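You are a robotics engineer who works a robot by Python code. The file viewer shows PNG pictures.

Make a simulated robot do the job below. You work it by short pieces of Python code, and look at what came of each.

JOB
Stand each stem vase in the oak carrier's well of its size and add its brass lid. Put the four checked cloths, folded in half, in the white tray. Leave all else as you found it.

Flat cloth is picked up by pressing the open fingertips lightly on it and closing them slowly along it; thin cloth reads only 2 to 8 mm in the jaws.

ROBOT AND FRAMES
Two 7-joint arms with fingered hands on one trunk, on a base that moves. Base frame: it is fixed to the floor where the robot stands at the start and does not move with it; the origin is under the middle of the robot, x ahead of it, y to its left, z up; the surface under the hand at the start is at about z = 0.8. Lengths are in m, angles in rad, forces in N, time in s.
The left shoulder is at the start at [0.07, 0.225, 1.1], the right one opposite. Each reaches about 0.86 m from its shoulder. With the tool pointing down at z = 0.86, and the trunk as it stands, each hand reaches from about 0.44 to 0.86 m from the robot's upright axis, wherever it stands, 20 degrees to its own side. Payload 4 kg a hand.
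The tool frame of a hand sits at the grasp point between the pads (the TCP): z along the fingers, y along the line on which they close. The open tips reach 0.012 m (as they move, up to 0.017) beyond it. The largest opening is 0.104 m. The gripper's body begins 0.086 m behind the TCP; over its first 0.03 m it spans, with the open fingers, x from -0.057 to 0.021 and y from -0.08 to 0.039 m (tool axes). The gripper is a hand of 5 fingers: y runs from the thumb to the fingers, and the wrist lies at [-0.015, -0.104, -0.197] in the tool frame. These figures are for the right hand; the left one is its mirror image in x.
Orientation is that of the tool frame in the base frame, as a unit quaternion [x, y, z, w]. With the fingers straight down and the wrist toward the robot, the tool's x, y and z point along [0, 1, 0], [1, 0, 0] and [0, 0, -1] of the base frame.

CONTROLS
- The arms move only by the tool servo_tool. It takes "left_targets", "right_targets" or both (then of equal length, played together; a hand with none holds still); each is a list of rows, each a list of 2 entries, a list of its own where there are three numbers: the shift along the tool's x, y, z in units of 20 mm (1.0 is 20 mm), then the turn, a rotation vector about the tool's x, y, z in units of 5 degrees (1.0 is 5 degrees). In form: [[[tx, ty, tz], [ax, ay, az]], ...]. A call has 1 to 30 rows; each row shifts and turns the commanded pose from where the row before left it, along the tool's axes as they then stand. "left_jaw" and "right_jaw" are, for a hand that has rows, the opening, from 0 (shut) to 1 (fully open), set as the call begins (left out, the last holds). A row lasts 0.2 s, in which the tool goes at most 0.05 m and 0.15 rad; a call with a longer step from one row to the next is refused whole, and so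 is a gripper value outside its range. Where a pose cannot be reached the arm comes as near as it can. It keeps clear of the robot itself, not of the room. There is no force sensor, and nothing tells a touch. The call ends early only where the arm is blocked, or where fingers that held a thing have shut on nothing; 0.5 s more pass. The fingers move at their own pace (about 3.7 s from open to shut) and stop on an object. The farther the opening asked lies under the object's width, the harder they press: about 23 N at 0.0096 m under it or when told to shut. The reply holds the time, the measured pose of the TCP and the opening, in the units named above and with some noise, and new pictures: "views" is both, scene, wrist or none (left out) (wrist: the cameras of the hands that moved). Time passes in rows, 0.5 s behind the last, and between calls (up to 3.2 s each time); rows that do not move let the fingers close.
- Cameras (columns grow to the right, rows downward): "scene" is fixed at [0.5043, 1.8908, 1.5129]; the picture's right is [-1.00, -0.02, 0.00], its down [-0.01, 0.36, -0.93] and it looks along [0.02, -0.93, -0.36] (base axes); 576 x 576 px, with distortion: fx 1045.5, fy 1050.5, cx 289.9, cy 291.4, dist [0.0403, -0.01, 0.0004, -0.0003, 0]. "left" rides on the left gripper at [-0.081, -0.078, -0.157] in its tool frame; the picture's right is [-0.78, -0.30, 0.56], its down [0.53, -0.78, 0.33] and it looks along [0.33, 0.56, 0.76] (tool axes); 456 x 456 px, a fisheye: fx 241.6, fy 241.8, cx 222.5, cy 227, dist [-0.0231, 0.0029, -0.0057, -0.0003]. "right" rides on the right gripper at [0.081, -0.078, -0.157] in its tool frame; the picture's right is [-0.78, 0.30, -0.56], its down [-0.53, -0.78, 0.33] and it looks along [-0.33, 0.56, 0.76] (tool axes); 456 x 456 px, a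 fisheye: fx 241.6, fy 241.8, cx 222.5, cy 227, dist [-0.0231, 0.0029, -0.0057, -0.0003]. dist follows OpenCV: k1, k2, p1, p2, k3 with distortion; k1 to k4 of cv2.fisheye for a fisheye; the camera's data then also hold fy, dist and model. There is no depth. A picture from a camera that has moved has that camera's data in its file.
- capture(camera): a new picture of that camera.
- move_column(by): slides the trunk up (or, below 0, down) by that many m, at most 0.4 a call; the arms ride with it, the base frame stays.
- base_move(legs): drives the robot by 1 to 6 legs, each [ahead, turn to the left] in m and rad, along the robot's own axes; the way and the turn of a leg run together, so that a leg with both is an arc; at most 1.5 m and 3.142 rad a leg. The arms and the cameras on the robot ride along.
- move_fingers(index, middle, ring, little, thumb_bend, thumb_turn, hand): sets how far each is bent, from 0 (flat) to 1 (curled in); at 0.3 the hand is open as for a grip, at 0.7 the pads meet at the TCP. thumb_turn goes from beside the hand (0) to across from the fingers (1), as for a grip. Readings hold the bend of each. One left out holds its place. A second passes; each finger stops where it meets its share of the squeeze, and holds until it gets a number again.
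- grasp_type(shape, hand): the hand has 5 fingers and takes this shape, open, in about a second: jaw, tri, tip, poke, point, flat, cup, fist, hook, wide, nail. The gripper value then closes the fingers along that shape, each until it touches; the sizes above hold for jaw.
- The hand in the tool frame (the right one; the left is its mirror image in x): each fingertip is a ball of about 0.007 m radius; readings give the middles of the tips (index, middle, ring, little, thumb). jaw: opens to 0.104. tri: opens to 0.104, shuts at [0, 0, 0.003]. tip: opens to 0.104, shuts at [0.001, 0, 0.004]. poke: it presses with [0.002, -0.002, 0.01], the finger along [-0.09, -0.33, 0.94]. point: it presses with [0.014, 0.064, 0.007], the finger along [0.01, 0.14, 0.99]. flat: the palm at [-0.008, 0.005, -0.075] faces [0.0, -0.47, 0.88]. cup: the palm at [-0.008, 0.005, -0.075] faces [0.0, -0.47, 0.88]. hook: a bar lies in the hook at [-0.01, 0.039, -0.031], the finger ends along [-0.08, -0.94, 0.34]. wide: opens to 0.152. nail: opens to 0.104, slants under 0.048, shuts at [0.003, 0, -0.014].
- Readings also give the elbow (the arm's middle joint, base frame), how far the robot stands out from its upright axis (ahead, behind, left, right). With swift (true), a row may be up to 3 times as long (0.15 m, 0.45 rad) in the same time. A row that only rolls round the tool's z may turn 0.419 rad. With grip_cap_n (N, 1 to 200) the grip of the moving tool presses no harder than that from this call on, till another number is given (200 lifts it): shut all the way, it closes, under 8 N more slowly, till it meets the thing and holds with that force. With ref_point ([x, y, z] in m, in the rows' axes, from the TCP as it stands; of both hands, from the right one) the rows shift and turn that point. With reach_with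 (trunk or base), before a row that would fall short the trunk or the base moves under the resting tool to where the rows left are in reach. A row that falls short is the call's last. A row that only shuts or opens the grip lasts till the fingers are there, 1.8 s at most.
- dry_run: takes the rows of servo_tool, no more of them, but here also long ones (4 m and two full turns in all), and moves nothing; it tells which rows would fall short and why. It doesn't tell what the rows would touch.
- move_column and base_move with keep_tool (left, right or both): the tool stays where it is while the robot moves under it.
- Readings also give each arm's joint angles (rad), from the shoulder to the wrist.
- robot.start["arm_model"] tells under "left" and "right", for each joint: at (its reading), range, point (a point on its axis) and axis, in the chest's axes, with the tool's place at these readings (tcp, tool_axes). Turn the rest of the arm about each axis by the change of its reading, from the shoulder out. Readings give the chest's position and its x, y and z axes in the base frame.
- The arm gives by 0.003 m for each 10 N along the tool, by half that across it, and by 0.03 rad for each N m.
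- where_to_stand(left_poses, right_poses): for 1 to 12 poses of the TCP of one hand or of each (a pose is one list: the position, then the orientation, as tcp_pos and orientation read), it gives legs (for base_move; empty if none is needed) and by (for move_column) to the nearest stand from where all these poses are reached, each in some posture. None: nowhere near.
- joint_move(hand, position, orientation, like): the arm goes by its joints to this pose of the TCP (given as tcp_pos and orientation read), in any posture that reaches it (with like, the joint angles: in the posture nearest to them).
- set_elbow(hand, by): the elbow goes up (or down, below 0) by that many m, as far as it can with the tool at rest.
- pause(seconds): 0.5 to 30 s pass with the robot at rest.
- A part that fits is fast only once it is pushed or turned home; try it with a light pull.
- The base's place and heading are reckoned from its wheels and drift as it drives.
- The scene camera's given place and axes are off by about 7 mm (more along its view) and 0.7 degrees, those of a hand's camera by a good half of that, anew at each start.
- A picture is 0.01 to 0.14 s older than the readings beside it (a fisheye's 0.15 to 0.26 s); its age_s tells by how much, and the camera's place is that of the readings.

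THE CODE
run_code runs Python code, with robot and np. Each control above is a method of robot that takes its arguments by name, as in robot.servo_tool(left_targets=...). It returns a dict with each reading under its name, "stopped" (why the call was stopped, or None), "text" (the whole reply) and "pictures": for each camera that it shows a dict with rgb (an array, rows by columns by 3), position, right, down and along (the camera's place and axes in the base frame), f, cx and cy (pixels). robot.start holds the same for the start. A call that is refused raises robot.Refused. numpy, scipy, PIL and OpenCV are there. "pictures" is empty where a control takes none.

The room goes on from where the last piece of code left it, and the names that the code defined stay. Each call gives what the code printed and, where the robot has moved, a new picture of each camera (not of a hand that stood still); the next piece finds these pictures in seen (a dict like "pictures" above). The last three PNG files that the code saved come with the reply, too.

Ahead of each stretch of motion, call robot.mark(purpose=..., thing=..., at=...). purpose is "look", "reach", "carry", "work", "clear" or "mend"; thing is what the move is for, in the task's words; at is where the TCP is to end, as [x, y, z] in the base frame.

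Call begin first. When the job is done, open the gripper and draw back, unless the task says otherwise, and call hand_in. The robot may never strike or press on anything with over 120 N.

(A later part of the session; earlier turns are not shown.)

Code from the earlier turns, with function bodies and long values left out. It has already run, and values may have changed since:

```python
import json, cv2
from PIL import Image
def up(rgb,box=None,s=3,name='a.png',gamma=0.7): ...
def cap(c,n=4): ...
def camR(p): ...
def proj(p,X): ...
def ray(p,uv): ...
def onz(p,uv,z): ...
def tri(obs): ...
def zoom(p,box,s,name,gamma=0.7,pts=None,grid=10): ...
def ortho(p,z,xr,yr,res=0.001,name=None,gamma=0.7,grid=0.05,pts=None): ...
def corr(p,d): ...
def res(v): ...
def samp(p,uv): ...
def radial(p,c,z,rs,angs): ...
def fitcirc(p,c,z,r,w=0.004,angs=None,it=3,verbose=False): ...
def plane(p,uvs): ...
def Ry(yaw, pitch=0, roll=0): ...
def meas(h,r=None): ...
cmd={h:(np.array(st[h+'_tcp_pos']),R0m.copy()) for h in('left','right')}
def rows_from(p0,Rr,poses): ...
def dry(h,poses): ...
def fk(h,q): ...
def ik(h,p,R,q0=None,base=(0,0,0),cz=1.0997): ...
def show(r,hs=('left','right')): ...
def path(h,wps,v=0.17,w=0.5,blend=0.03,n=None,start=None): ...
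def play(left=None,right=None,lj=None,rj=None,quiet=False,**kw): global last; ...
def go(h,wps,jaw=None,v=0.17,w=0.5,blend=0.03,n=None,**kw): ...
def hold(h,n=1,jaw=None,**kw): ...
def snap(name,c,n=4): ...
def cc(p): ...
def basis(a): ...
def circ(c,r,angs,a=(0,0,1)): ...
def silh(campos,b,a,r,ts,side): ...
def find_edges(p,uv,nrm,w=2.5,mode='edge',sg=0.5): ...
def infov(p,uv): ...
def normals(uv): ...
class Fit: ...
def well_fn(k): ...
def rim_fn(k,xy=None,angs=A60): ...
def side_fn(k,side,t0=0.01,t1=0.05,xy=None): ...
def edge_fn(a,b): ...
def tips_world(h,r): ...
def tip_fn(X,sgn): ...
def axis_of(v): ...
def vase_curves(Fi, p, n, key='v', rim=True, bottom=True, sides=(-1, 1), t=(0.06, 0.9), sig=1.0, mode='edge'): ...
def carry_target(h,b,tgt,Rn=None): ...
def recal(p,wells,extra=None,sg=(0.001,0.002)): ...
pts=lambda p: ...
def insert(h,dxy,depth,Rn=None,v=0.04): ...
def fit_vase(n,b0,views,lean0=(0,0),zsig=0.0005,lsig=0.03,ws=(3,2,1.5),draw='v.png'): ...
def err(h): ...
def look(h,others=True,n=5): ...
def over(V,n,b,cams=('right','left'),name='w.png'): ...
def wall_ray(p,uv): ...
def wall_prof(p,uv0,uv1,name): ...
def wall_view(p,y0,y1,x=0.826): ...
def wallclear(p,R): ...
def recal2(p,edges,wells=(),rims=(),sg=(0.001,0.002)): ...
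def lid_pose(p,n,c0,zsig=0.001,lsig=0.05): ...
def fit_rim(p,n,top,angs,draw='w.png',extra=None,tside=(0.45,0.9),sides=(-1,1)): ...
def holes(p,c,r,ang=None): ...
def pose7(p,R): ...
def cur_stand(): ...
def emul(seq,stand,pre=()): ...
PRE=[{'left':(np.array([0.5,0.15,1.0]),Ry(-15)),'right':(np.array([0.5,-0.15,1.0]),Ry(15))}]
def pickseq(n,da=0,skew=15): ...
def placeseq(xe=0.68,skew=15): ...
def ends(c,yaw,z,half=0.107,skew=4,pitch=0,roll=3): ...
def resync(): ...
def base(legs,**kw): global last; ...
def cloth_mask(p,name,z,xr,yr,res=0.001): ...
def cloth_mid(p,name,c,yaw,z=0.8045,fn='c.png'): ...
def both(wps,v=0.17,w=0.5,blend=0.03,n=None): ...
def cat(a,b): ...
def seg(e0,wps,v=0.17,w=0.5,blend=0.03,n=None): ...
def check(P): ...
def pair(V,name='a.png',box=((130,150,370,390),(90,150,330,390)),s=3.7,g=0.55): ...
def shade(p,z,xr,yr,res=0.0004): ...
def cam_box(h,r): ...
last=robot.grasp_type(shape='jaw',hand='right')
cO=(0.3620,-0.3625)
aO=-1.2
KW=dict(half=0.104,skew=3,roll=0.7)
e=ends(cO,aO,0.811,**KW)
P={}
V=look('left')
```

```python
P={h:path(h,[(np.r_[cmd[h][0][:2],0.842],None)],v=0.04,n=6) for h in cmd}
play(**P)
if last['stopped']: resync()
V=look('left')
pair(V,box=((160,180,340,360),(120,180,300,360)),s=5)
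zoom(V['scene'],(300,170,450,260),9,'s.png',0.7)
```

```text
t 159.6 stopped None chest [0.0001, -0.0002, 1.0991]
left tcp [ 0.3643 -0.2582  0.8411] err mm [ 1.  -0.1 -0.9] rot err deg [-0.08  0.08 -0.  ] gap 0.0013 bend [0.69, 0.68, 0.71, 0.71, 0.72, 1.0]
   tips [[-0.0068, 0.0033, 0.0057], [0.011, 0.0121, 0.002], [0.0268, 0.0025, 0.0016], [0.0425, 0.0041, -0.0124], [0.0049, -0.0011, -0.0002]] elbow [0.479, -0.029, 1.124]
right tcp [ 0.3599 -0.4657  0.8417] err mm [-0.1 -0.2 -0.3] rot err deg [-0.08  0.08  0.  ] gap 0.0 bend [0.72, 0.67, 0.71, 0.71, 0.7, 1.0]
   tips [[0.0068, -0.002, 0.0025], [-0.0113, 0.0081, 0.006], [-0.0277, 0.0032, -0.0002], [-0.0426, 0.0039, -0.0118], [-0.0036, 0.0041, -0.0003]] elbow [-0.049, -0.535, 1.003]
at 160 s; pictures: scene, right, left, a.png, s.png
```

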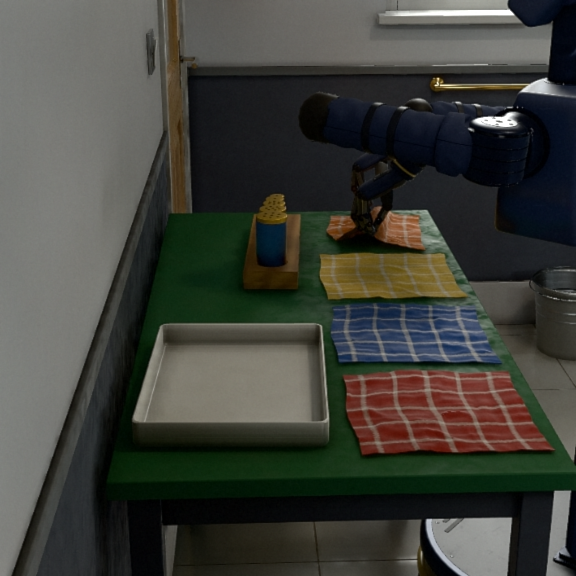

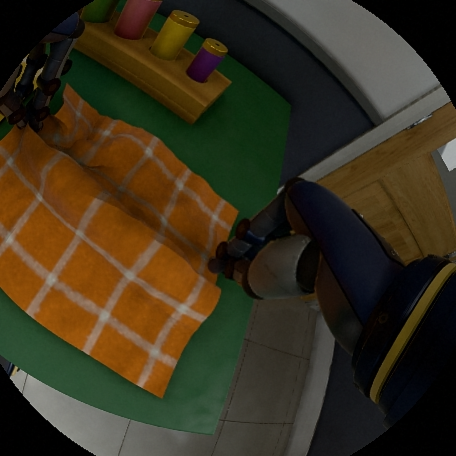

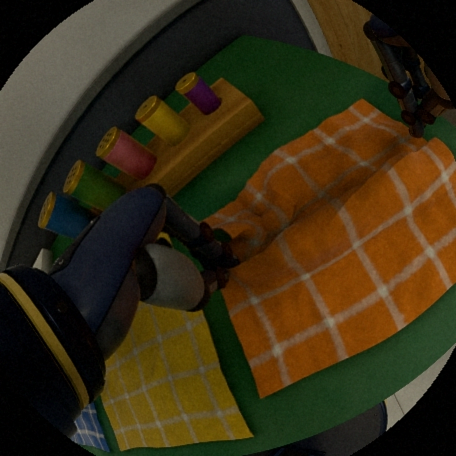

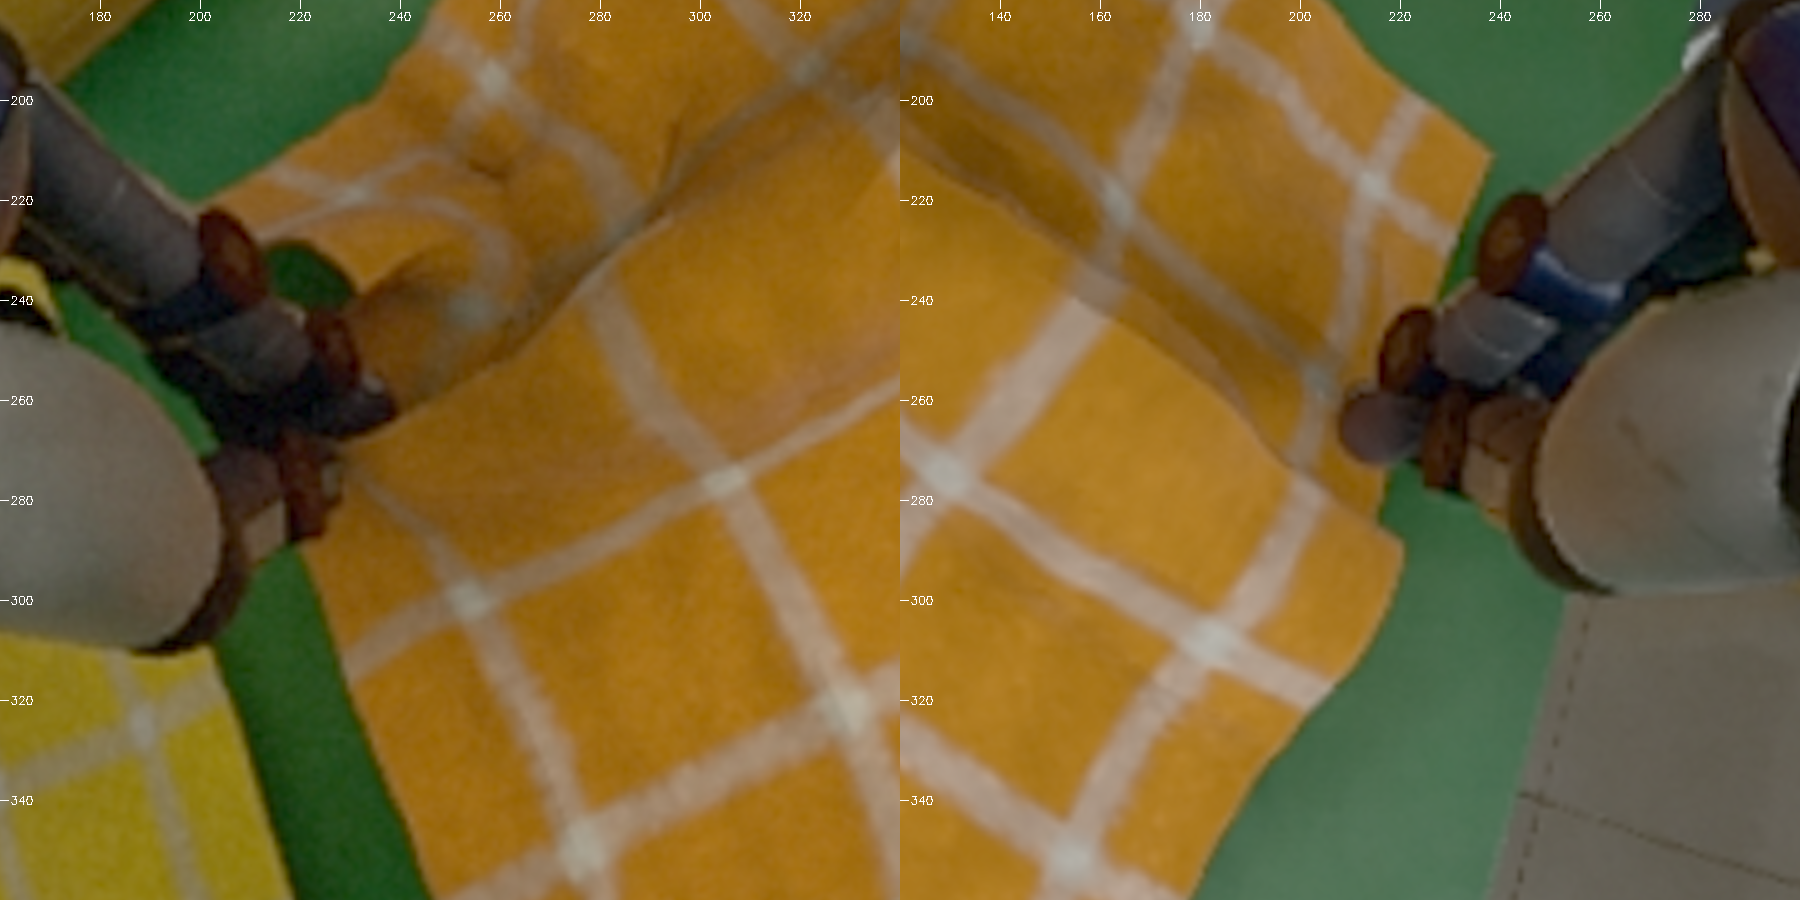

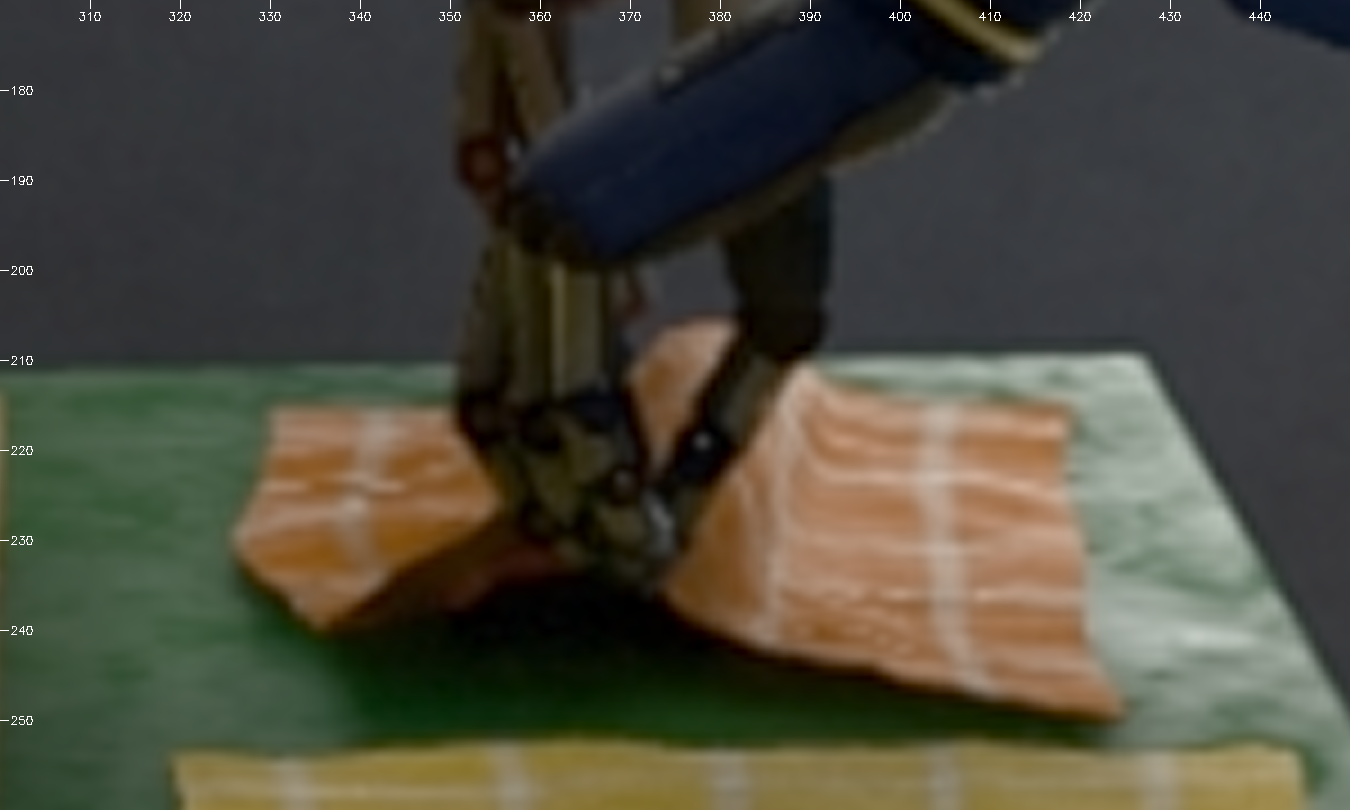

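```python
def stereo(pa,pb,xr,yr,zs=np.arange(0.798,0.86,0.001),res=0.001,win=7):
    xs=np.arange(xr[1],xr[0],-res);ys=np.arange(yr[1],yr[0],-res);Y,X=np.meshgrid(ys,xs);cost=[];ims=[]
    qa,qb=cc(pa),cc(pb)
    def feat(p,q,z):
        uv=proj(q,np.c_[X.ravel(),Y.ravel(),np.full(X.size,z)]).astype(np.float32)
        im=cv2.remap(p['rgb'].astype(np.float32),uv[:,0].reshape(X.shape),uv[:,1].reshape(X.shape),cv2.INTER_LINEAR);return im
    for z in zs:
        A,B=feat(pa,qa,z),feat(pb,qb,z);fa=A/(A.sum(2,keepdims=True)+5);fb=B/(B.sum(2,keepdims=True)+5)
        fa=fa-cv2.GaussianBlur(fa,(0,0),12);fb=fb-cv2.GaussianBlur(fb,(0,0),12)
        cost.append(cv2.GaussianBlur(((fa-fb)**2).sum(2),(0,0),win/2))
    return zs[np.argmin(cost,0)],xs,ys
a=zoom(V['left'],(356,90,456,190),9,None,0.6);b=zoom(V['right'],(140,210,240,310),9,None,0.6)
Image.fromarray(np.hstack([a,b])).save('a.png')
for nm,ul,ur in(('far stripe x',(386,141),(203.5,256)),('near stripe x',(449,176),(183,308.5)),('far2',(372,122),(214,217))):
    pass
Z,xs,ys=stereo(V['left'],V['right'],(0.26,0.46),(-0.5,-0.25))
im=cv2.applyColorMap(np.clip((Z-0.798)/0.05*255,0,255).astype(np.uint8),cv2.COLORMAP_JET)[...,::-1]
Image.fromarray(cv2.resize(im,None,fx=4,fy=4,interpolation=cv2.INTER_NEAREST)).save('b.png')
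for y in(-0.36,-0.41,-0.46):
    k=np.argmin(abs(ys-y));print(y,[(round(x,2),round(z,3)) for x,z in zip(xs[::10],Z[::10,k])])
```

```text
-0.36 [(np.float64(0.46), np.float64(0.809)), (np.float64(0.45), np.float64(0.81)), (np.float64(0.44), np.float64(0.81)), (np.float64(0.43), np.float64(0.809)), (np.float64(0.42), np.float64(0.806)), (np.float64(0.41), np.float64(0.806)), (np.float64(0.4), np.float64(0.804)), (np.float64(0.39), np.float64(0.802)), (np.float64(0.38), np.float64(0.806)), (np.float64(0.37), np.float64(0.859)), (np.float64(0.36), np.float64(0.837)), (np.float64(0.35), np.float64(0.841)), (np.float64(0.34), np.float64(0.837)), (np.float64(0.33), np.float64(0.814)), (np.float64(0.32), np.float64(0.803)), (np.float64(0.31), np.float64(0.801)), (np.float64(0.3), np.float64(0.801)), (np.float64(0.29), np.float64(0.801)), (np.float64(0.28), np.float64(0.801)), (np.float64(0.27), np.float64(0.802))]
-0.41 [(np.float64(0.46), np.float64(0.832)), (np.float64(0.45), np.float64(0.802)), (np.float64(0.44), np.float64(0.803)), (np.float64(0.43), np.float64(0.802)), (np.float64(0.42), np.float64(0.803)), (np.float64(0.41), np.float64(0.806)), (np.float64(0.4), np.float64(0.81)), (np.float64(0.39), np.float64(0.809)), (np.float64(0.38), np.float64(0.807)), (np.float64(0.37), np.float64(0.859)), (np.float64(0.36), np.float64(0.859)), (np.float64(0.35), np.float64(0.836)), (np.float64(0.34), np.float64(0.833)), (np.float64(0.33), np.float64(0.829)), (np.float64(0.32), np.float64(0.812)), (np.float64(0.31), np.float64(0.804)), (np.float64(0.3), np.float64(0.803)), (np.float64(0.29), np.float64(0.802)), (np.float64(0.28), np.float64(0.802)), (np.float64(0.27), np.float64(0.8))]
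-0.46 [(np.float64(0.46), np.float64(0.843)), (np.float64(0.45), np.float64(0.846)), (np.float64(0.44), np.float64(0.849)), (np.float64(0.43), np.float64(0.852)), (np.float64(0.42), np.float64(0.8)), (np.float64(0.41), np.float64(0.803)), (np.float64(0.4), np.float64(0.806)), (np.float64(0.39), np.float64(0.809)), (np.float64(0.38), np.float64(0.808)), (np.float64(0.37), np.float64(0.804)), (np.float64(0.36), np.float64(0.798)), (np.float64(0.35), np.float64(0.798)), (np.float64(0.34), np.float64(0.824)), (np.float64(0.33), np.float64(0.823)), (np.float64(0.32), np.float64(0.807)), (np.float64(0.31), np.float64(0.859)), (np.float64(0.3), np.float64(0.859)), (np.float64(0.29), np.float64(0.859)), (np.float64(0.28), np.float64(0.859)), (np.float64(0.27), np.float64(0.859))]
at 160 s; pictures: a.png, b.png
```

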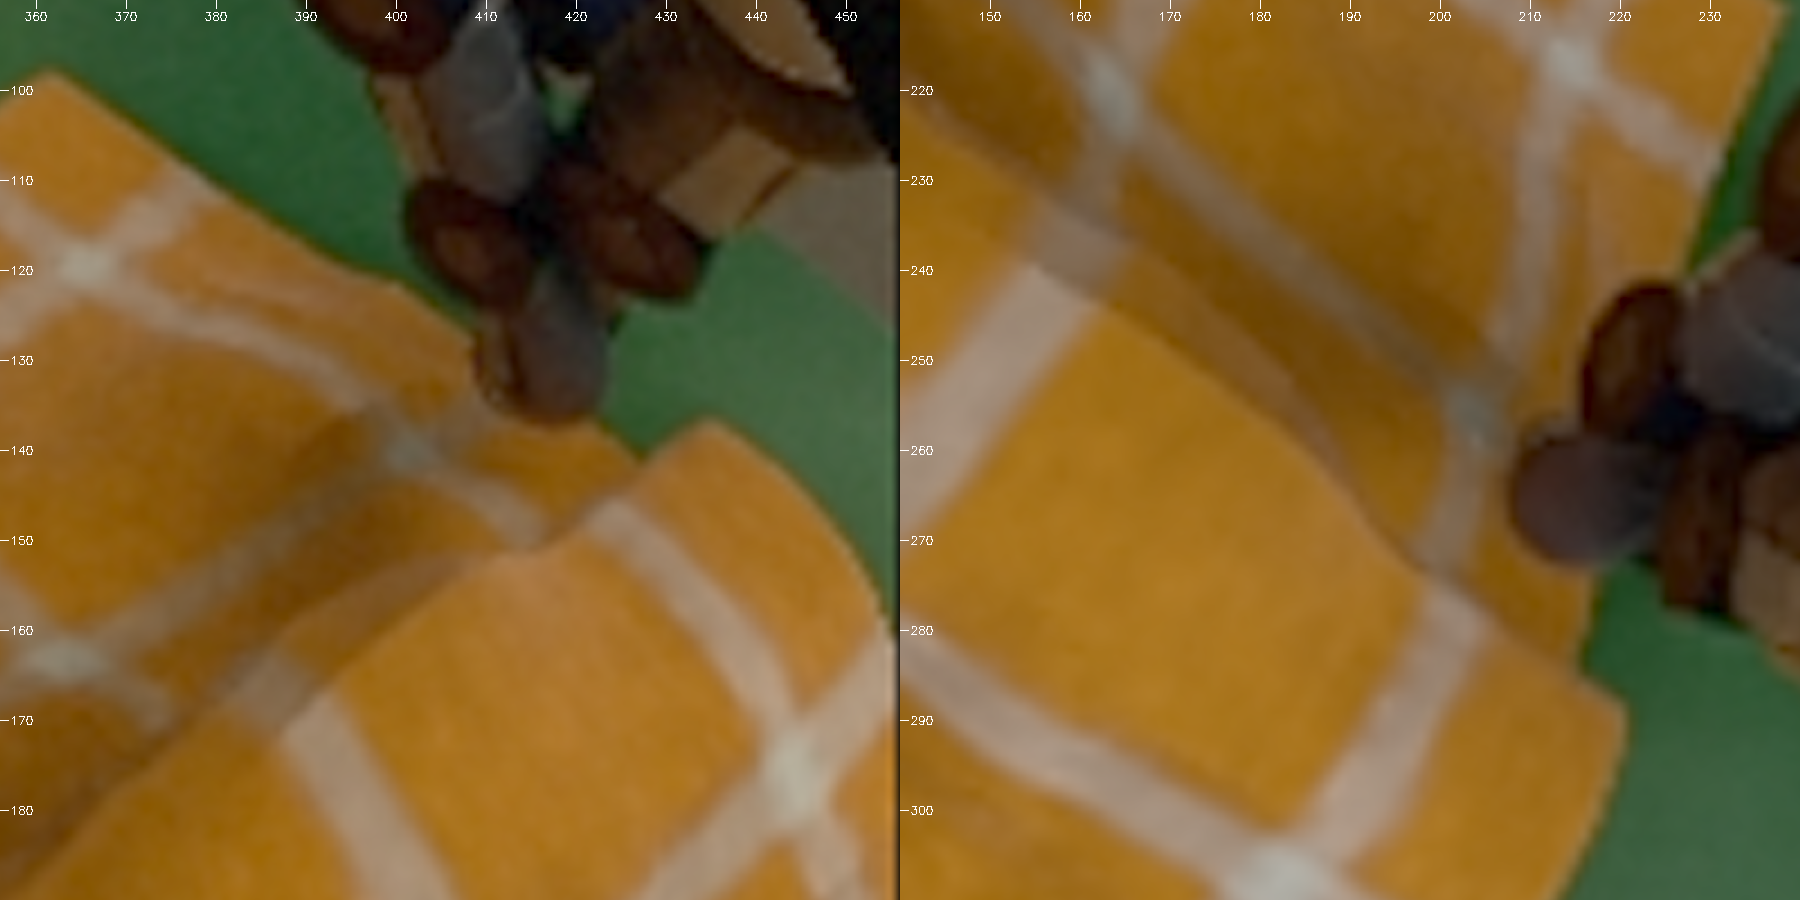

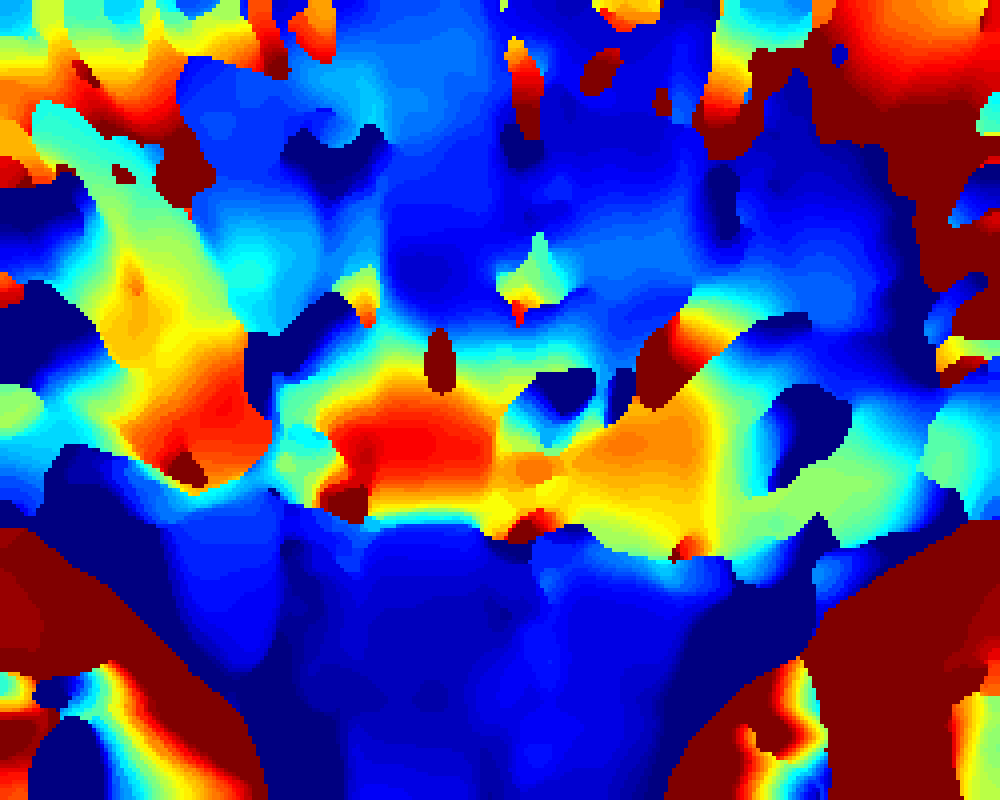

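```python
qa,qb=cc(V['left']),cc(V['right'])
for nm,ul,ur in(('far2 stripe x edge col',(366,119.3),(214.3,217)),('far stripe x edge col',(400.7,139.8),(203.8,256.3)),('crest x edge col',(423.5,146),(202,277)),('crest at edge',(434.5,136.5),(221,288.7)),('near stripe x edge col',(445,176.5),(182.7,308.5)),('crest x 2nd col',(390,169),(158,241.5)),('far stripe 2nd col',(363,163.3),(164,220.5)),('far corner',(361.5,97.7),(238.5,211))):
    print(nm,tri([(qa,np.array(ul)),(qb,np.array(ur))]))
```

```text
far2 stripe x edge col (array([ 0.4228, -0.4538,  0.8044]), [array([-0. , -0.1]), array([-0.1,  0.1])])
far stripe x edge col (array([ 0.3784, -0.4608,  0.8039]), [array([0.2, 0.3]), array([ 0.2, -0.3])])
crest x edge col (array([ 0.3488, -0.458 ,  0.8266]), [array([-0.1, -0.1]), array([-0.1,  0.1])])
crest at edge (array([ 0.3507, -0.4812,  0.8204]), [array([-0.3, -0.5]), array([-0.3,  0.4])])
near stripe x edge col (array([ 0.3195, -0.4567,  0.8173]), [array([-0.3, -0.5]), array([-0.3,  0.5])])
crest x 2nd col (array([ 0.3497, -0.411 ,  0.837 ]), [array([-0.2, -0.3]), array([-0.2,  0.3])])
far stripe 2nd col (array([ 0.3852, -0.4106,  0.8054]), [array([-0.1, -0.2]), array([-0.1,  0.2])])
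far corner (array([ 0.4526, -0.4785,  0.8015]), [array([-0., -0.]), array([-0.,  0.])])
at 160 s; pictures: none, as the robot has not moved
```

```python
resync()
KW=dict(half=0.104,skew=0,roll=4)
def E(x,y,z,yaw=0,pitch=0,half=0.104): return ends((x,y),yaw,z,half=half,skew=0,roll=4,pitch=pitch)
print(cur_stand())
seq=[E(0.30,-0.36,0.87),E(0.295,-0.36,0.811),E(0.262,-0.36,0.811),E(0.30,-0.36,0.9),E(0.38,-0.35,1.0,-10,10),E(0.40,-0.31,1.04,-38,15)]
print(emul(seq,cur_stand()))
for st_ in[(0.03,0.21,10,1.1),(0.0,0.25,8,1.1),(0.03,0.25,8,1.1),(-0.03,0.25,10,1.1)]:
    for pt in(0,15,30):
        print(st_,pt,emul([E(0.50,0.448,1.04,1,pt),E(0.55,0.448,0.99,1,pt),E(0.68,0.448,0.88,1,pt),E(0.62,0.448,0.83,1,pt),E(0.58,0.448,0.82,1,pt),E(0.55,0.448,0.92,1,pt)],st_,PRE))
```

```text
[  0.0001  -0.0002 -37.7775   1.0991]
OK
(0.03, 0.21, 10, 1.1) 0 left hand would fall short: row 1, 2 (row 1: joint 4 at its end (1 is at the shoulder); short by 0.277 m and 0.105 rad; another posture of the arm reaches the last pose; 
(0.03, 0.21, 10, 1.1) 15 left hand would fall short: row 1, 2 (row 1: joint 4 at its end (1 is at the shoulder); short by 0.277 m and 0.105 rad; another posture of the arm reaches the last pose; 
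(0.03, 0.21, 10, 1.1) 30 left hand would fall short: row 1, 2 (row 1: joint 4 at its end (1 is at the shoulder); short by 0.277 m and 0.105 rad; another posture of the arm reaches the last pose; 
(0.0, 0.25, 8, 1.1) 0 left hand would fall short: row 1, 2 (row 1: joint 4 at its end (1 is at the shoulder); short by 0.277 m and 0.105 rad; another posture of the arm reaches the last pose; 
(0.0, 0.25, 8, 1.1) 15 left hand would fall short: row 1, 2 (row 1: joint 4 at its end (1 is at the shoulder); short by 0.277 m and 0.105 rad; another posture of the arm reaches the last pose; 
(0.0, 0.25, 8, 1.1) 30 left hand would fall short: row 1, 2 (row 1: joint 4 at its end (1 is at the shoulder); short by 0.277 m and 0.105 rad; another posture of the arm reaches the last pose; 
(0.03, 0.25, 8, 1.1) 0 left hand would fall short: row 1, 2 (row 1: joint 4 at its end (1 is at the shoulder); short by 0.277 m and 0.105 rad; another posture of the arm reaches the last pose; 
(0.03, 0.25, 8, 1.1) 15 left hand would fall short: row 1, 2 (row 1: joint 4 at its end (1 is at the shoulder); short by 0.277 m and 0.105 rad; another posture of the arm reaches the last pose; 
(0.03, 0.25, 8, 1.1) 30 left hand would fall short: row 1, 2 (row 1: joint 4 at its end (1 is at the shoulder); short by 0.277 m and 0.105 rad; another posture of the arm reaches the last pose; 
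(-0.03, 0.25, 10, 1.1) 0 left hand would fall short: row 1, 2 (row 1: joint 4 at its end (1 is at the shoulder); short by 0.277 m and 0.105 rad; another posture of the arm reaches the last pose; 
(-0.03, 0.25, 10, 1.1) 15 left hand would fall short: row 1, 2 (row 1: joint 4 at its end (1 is at the shoulder); short by 0.277 m and 0.105 rad; another posture of the arm reaches the last pose; 
(-0.03, 0.25, 10, 1.1) 30 left hand would fall short: row 1, 2 (row 1: joint 4 at its end (1 is at the shoulder); short by 0.277 m and 0.105 rad; another posture of the arm reaches the last pose;
at 160 s; pictures: scene
```

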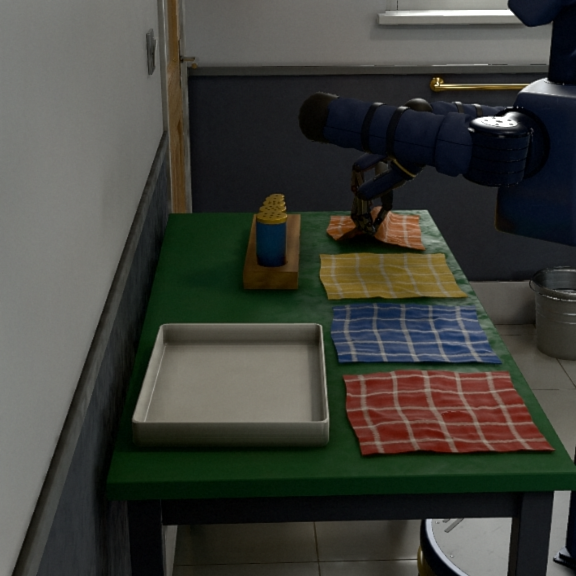

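```python
def rel(stand,x,y,z,yaw=0,pitch=0,half=0.104):
    a=np.radians(stand[2]);return E(stand[0]+x*np.cos(a)-y*np.sin(a),stand[1]+x*np.sin(a)+y*np.cos(a),z,yaw+stand[2],pitch,half)
for st_ in[(0.03,0.21,10,1.1),(0.0,0.25,8,1.1),(-0.03,0.25,10,1.1)]:
    for pt in(0,15,30):
        print(st_,pt,emul([rel(st_,0.5,0,1.0),E(0.50,0.448,1.04,1,pt),E(0.55,0.448,0.99,1,pt),E(0.68,0.448,0.88,1,pt),E(0.62,0.448,0.83,1,pt),E(0.58,0.448,0.82,1,pt),E(0.55,0.448,0.92,1,pt)],st_))
robot.mark(purpose='mend',thing='orange checked cloth',at=[0.295,-0.465,0.812])
hold('left',1,0.55)
P=both([E(0.355,-0.361,0.868,-1),E(0.30,-0.36,0.872,-1)],v=0.12)
play(**P)
last=robot.grasp_type(shape='tip',hand='left');last=robot.grasp_type(shape='tip',hand='right');show(last)
V=look('left')
Image.fromarray(np.hstack([ortho(cc(V[h]),0.8035,(0.19,0.50),(-0.52,-0.21),0.0004,None,0.7,grid=0.02) for h in('left','right')])).save('b.png')
zoom(V['scene'],(300,150,450,260),9,'s.png',0.7)
```

```text
(0.03, 0.21, 10, 1.1) 0 OK
(0.03, 0.21, 10, 1.1) 15 OK
(0.03, 0.21, 10, 1.1) 30 OK
(0.0, 0.25, 8, 1.1) 0 OK
(0.0, 0.25, 8, 1.1) 15 OK
(0.0, 0.25, 8, 1.1) 30 OK
(-0.03, 0.25, 10, 1.1) 0 OK
(-0.03, 0.25, 10, 1.1) 15 OK
(-0.03, 0.25, 10, 1.1) 30 OK
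t 161.1 stopped None chest [0.0001, -0.0002, 1.0991]
left tcp [ 0.3643 -0.2582  0.8411] err mm [0. 0. 0.] rot err deg [0. 0. 0.] gap 0.0564 bend [0.48, 0.48, 0.48, 0.48, 0.5, 1.0]
   tips [[-0.0063, 0.0363, 0.0047], [0.0112, 0.0365, 0.005], [0.026, 0.0369, 0.0001], [0.0413, 0.038, -0.0129], [0.0002, -0.0372, 0.003]] elbow [0.479, -0.029, 1.124]
t 163.0 stopped None chest [0.0001, -0.0001, 1.0995]
left tcp [ 0.3017 -0.256   0.8722] err mm [-0.1  0.   0.2] rot err deg [0.03 0.05 0.11] gap 0.0566 bend [0.48, 0.48, 0.48, 0.48, 0.5, 1.0]
   tips [[-0.0063, 0.0363, 0.0047], [0.0112, 0.0365, 0.005], [0.026, 0.0369, 0.0001], [0.0413, 0.038, -0.0129], [0.0002, -0.0372, 0.003]] elbow [0.451, -0.066, 1.152]
right tcp [ 0.2988 -0.4638  0.8712] err mm [ 0.6  0.2 -0.8] rot err deg [ 0.13 -0.22  0.18] gap 0.0 bend [0.71, 0.69, 0.71, 0.71, 0.74, 1.0]
   tips [[0.0092, 0.0016, 0.0033], [-0.0117, 0.0073, 0.0065], [-0.0277, 0.0032, -0.0002], [-0.043, 0.0043, -0.0122], [-0.0038, 0.0005, 0.0002]] elbow [-0.11, -0.541, 1.022]
t 165.0 stopped None chest [0.0001, -0.0002, 1.0995]
left tcp [ 0.3017 -0.2562  0.8721] err mm [-0.1 -0.2  0.1] rot err deg [0.03 0.05 0.11] gap 0.0972 bend [0.31, 0.93, 0.95, 0.96, 0.3, 0.97]
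   tips [[-0.0009, 0.0589, 0.002], [0.0094, -0.0042, -0.0473], [0.0258, -0.0079, -0.0548], [0.0353, -0.0079, -0.0622], [-0.0001, -0.059, 0.0016]] elbow [0.451, -0.066, 1.152]
right tcp [ 0.2988 -0.464   0.8713] err mm [ 0.6 -0.  -0.7] rot err deg [ 0.13 -0.22  0.18] gap 0.0921 bend [0.33, 0.92, 0.94, 0.94, 0.36, 1.0]
   tips [[0.0035, 0.0532, 0.0033], [-0.0098, -0.0031, -0.0448], [-0.0262, -0.0075, -0.0532], [-0.0359, -0.008, -0.0592], [-0.0034, -0.0558, 0.002]] elbow [-0.11, -0.541, 1.022]
at 167 s; pictures: scene, right, left, b.png, s.png
```

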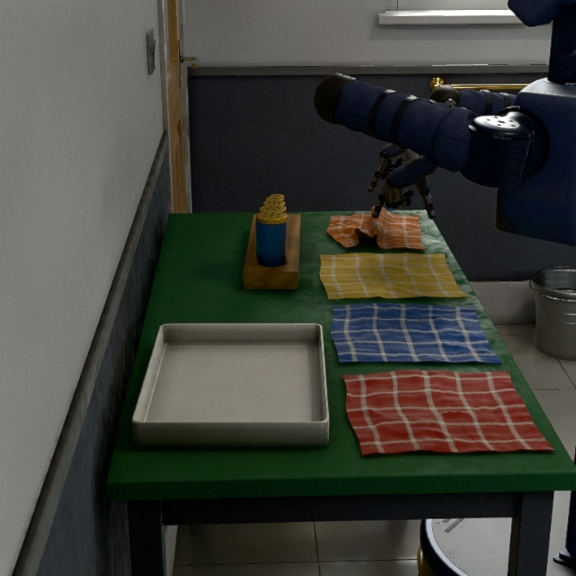

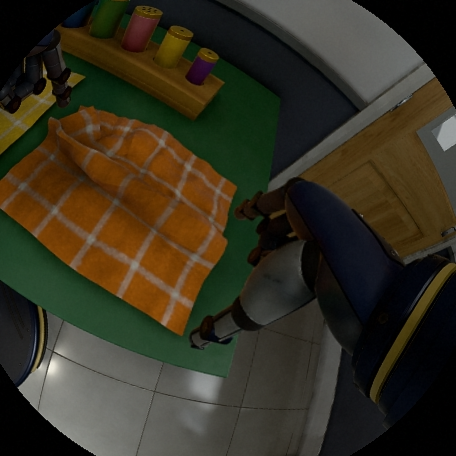

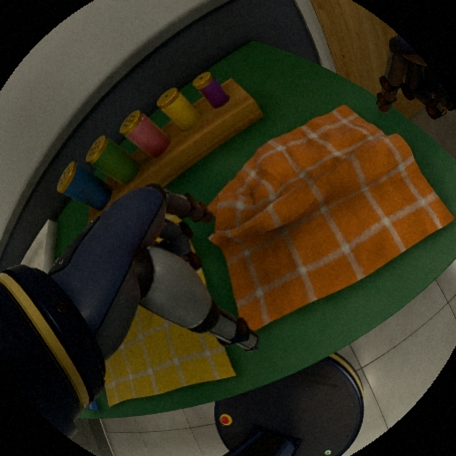

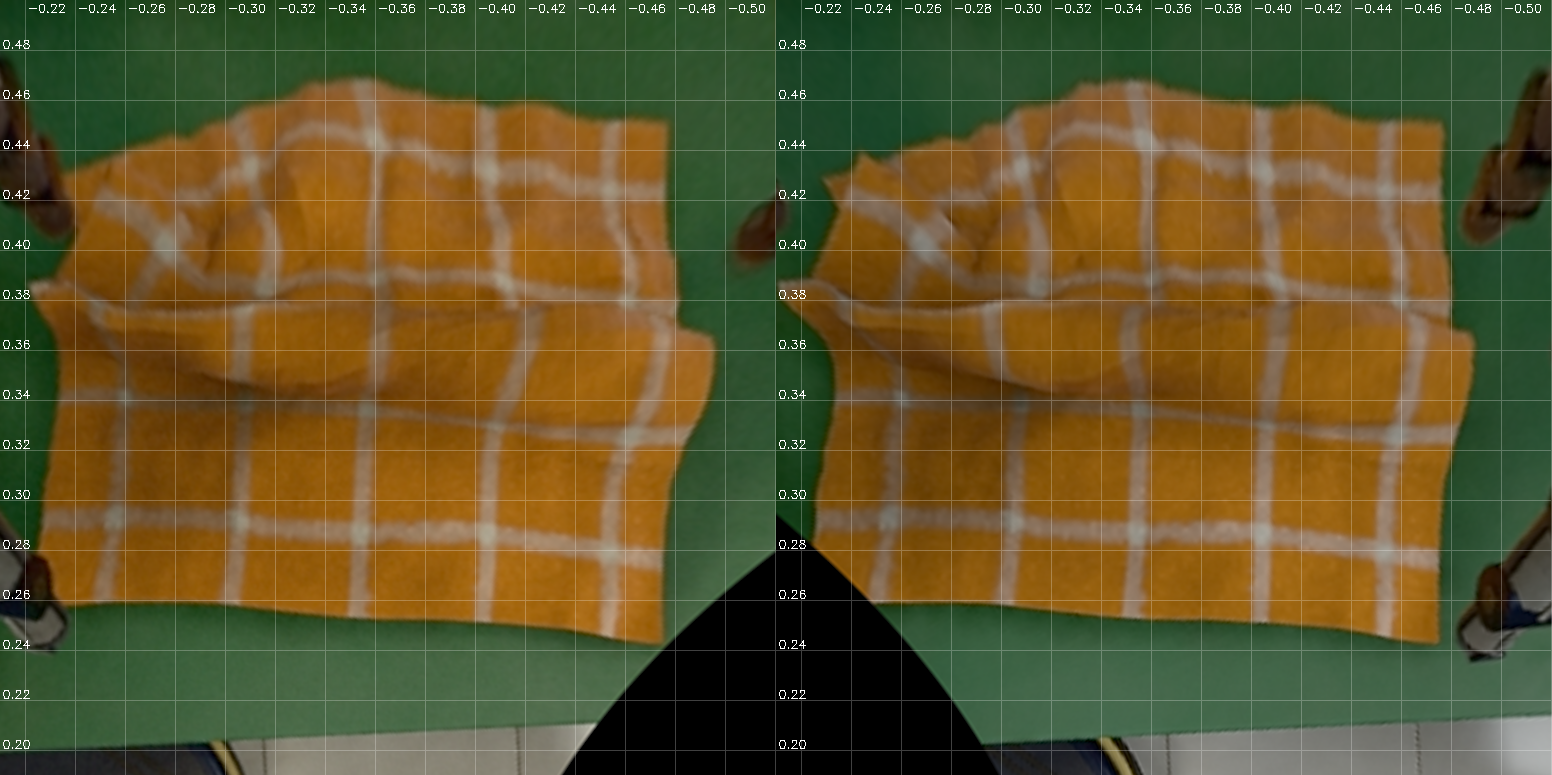

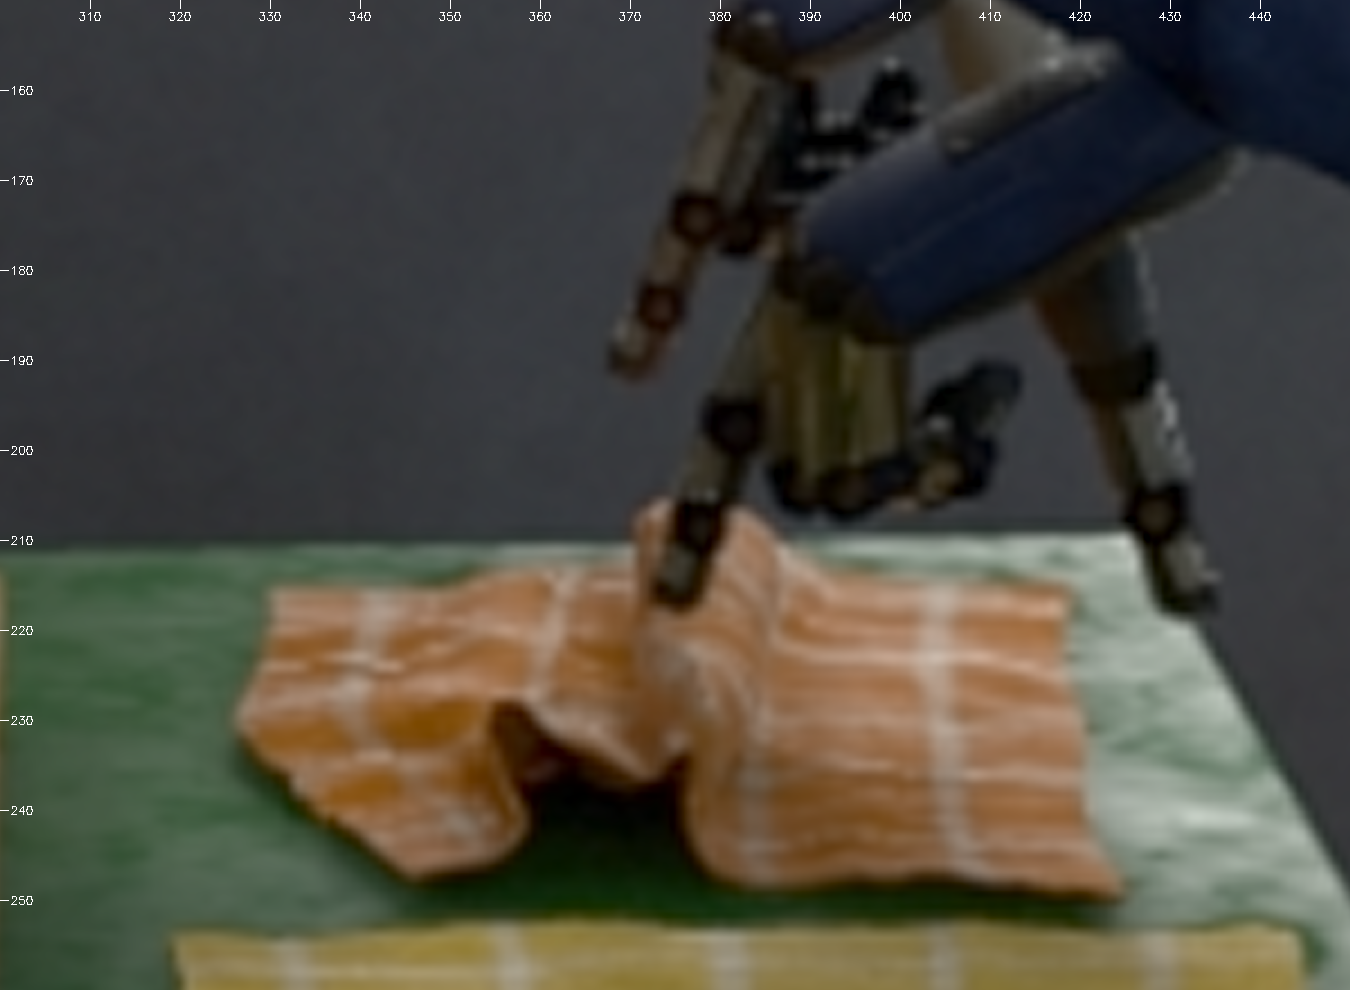

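```python
import inspect
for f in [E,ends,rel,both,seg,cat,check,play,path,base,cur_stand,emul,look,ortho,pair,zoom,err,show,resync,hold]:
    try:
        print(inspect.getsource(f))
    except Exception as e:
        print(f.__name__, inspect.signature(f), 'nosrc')
V=look('left')
print(V.keys())
pair(V,'now.png',(0,0,456,456),2)
```

```text
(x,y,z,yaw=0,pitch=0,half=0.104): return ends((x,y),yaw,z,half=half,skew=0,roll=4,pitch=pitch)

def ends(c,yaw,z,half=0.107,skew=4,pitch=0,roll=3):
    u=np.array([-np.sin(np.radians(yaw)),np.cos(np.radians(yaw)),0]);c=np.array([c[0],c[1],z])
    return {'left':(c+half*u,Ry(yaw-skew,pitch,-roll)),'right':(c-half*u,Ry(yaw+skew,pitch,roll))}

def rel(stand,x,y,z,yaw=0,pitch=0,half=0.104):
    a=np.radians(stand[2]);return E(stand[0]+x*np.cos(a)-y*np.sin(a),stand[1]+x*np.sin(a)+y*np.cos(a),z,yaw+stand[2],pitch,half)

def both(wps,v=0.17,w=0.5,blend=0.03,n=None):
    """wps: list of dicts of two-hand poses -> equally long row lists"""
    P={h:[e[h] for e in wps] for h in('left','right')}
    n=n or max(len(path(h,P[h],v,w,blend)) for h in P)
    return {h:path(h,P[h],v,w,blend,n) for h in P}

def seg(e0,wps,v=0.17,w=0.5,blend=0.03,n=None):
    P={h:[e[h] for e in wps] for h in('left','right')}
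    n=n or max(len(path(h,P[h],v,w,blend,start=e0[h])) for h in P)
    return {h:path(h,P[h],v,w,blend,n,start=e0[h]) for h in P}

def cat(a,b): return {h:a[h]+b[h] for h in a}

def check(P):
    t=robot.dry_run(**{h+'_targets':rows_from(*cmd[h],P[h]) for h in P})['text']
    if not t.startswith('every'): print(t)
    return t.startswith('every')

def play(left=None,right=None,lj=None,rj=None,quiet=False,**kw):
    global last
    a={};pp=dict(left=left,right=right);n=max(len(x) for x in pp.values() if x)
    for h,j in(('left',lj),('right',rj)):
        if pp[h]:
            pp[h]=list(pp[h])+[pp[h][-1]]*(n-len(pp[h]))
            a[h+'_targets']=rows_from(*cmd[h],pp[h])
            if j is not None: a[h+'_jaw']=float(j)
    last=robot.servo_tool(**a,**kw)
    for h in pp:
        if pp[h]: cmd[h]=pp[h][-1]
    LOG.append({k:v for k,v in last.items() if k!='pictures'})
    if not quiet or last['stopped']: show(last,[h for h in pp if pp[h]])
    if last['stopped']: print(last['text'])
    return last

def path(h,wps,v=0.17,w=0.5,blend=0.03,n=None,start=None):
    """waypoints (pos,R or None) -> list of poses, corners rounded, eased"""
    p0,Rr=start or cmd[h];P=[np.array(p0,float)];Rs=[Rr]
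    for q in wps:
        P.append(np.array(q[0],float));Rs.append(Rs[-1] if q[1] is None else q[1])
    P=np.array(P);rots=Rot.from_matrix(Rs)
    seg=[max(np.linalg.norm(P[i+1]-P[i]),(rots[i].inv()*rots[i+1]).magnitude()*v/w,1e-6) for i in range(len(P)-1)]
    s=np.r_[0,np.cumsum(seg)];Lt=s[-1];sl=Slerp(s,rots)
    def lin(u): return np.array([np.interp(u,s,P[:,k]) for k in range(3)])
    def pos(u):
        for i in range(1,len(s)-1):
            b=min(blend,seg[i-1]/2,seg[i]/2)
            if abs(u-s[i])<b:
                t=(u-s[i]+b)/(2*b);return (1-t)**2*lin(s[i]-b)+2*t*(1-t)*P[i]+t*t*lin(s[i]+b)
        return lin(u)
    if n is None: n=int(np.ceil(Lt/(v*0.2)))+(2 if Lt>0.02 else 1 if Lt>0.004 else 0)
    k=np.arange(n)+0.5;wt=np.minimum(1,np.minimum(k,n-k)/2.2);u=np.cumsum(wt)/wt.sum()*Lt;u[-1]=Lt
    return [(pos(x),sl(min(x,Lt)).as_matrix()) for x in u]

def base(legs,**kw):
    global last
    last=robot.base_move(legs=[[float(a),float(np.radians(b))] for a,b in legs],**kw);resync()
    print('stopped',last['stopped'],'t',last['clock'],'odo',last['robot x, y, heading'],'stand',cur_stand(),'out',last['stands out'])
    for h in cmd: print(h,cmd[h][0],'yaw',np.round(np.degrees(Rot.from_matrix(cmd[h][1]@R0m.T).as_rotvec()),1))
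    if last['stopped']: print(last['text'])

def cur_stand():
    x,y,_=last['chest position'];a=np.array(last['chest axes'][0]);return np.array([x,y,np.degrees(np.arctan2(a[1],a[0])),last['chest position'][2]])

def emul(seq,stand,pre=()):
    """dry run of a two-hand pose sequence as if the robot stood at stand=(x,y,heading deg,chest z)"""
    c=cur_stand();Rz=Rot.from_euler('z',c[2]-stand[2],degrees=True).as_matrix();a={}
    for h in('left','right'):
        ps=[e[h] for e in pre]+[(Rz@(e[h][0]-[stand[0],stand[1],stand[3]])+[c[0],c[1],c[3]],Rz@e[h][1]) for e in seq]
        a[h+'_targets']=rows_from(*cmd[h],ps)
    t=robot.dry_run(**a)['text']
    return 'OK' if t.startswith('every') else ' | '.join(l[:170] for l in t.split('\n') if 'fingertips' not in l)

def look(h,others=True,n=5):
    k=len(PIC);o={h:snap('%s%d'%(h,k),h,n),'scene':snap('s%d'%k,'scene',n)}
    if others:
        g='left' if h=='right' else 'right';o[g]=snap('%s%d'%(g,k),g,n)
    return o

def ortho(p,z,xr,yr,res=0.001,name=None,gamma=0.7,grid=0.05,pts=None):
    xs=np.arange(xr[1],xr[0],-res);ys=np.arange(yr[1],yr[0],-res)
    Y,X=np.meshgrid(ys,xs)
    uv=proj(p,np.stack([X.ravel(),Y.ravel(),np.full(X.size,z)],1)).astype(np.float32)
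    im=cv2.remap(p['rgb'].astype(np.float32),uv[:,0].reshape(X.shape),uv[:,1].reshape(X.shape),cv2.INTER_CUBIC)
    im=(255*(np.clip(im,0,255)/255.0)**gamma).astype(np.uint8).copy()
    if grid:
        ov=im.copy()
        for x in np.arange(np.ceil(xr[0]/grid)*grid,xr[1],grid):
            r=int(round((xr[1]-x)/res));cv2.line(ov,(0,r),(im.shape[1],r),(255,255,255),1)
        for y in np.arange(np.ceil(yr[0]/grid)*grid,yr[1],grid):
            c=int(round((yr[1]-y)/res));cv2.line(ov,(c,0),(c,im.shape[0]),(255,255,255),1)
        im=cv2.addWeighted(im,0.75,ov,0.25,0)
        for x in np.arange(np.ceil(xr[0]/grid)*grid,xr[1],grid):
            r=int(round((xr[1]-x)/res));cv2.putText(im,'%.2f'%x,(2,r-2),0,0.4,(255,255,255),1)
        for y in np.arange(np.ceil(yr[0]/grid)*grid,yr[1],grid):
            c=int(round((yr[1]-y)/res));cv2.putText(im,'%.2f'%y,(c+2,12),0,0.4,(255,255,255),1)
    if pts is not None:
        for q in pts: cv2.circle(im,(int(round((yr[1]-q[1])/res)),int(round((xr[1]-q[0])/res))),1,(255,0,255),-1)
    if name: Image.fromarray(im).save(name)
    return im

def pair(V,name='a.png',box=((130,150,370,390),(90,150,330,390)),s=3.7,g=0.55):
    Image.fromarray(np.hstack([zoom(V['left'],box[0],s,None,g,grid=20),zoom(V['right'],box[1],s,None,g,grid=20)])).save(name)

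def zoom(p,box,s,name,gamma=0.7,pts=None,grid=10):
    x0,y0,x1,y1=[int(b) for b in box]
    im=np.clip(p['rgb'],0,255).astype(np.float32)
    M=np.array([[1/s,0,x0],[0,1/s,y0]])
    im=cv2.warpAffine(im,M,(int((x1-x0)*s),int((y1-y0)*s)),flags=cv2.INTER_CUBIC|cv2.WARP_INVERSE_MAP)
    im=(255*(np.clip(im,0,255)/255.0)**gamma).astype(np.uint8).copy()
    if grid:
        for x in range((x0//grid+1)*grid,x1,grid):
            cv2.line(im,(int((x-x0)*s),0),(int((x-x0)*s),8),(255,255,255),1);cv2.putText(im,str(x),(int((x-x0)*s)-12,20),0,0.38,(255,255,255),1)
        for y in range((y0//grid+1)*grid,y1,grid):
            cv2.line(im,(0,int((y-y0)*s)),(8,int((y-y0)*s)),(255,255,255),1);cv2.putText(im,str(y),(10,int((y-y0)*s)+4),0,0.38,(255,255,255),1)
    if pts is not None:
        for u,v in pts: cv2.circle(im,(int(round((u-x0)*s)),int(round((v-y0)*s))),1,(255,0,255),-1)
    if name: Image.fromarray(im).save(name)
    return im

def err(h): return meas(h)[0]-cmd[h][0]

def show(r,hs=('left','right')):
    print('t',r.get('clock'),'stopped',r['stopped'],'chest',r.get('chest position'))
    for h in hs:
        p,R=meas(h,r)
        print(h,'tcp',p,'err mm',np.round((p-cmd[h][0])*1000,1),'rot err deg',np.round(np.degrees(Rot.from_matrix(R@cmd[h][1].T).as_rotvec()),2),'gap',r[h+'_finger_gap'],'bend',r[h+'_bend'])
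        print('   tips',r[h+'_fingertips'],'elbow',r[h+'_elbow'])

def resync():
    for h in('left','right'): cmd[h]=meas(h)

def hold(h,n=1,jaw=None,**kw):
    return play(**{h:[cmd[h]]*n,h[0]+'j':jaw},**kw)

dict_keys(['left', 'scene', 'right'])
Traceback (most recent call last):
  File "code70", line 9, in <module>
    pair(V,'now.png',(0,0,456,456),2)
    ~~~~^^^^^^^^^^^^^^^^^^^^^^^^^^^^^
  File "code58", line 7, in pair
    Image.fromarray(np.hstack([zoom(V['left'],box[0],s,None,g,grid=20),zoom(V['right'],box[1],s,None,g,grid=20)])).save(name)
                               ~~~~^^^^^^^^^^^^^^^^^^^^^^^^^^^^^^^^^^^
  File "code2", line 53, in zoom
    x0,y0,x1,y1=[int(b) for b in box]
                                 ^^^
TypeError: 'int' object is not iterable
at 170 s; pictures: none, as the robot has not moved
```

```python
pair(V,'now.png',((0,0,456,456),(0,0,456,456)),2.1)
zoom(V['scene'],(0,0,576,576),2,'sc.png',0.7,grid=20)
a=ortho(cc(V['left']),0.803,(0.15,0.55),(-0.55,-0.1),0.0005,None,0.6)
b=ortho(cc(V['right']),0.803,(0.15,0.55),(-0.55,-0.1),0.0005,None,0.6)
Image.fromarray(np.hstack([a,b])).save('o.png')
show(last)
```

```text
t 165.0 stopped None chest [0.0001, -0.0002, 1.0995]
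left tcp [ 0.3017 -0.2562  0.8721] err mm [-0.1 -0.2  0.1] rot err deg [0.03 0.05 0.11] gap 0.0972 bend [0.31, 0.93, 0.95, 0.96, 0.3, 0.97]
   tips [[-0.0009, 0.0589, 0.002], [0.0094, -0.0042, -0.0473], [0.0258, -0.0079, -0.0548], [0.0353, -0.0079, -0.0622], [-0.0001, -0.059, 0.0016]] elbow [0.451, -0.066, 1.152]
right tcp [ 0.2988 -0.464   0.8713] err mm [ 0.6 -0.  -0.7] rot err deg [ 0.13 -0.22  0.18] gap 0.0921 bend [0.33, 0.92, 0.94, 0.94, 0.36, 1.0]
   tips [[0.0035, 0.0532, 0.0033], [-0.0098, -0.0031, -0.0448], [-0.0262, -0.0075, -0.0532], [-0.0359, -0.008, -0.0592], [-0.0034, -0.0558, 0.002]] elbow [-0.11, -0.541, 1.022]
at 170 s; pictures: now.png, sc.png, o.png
```

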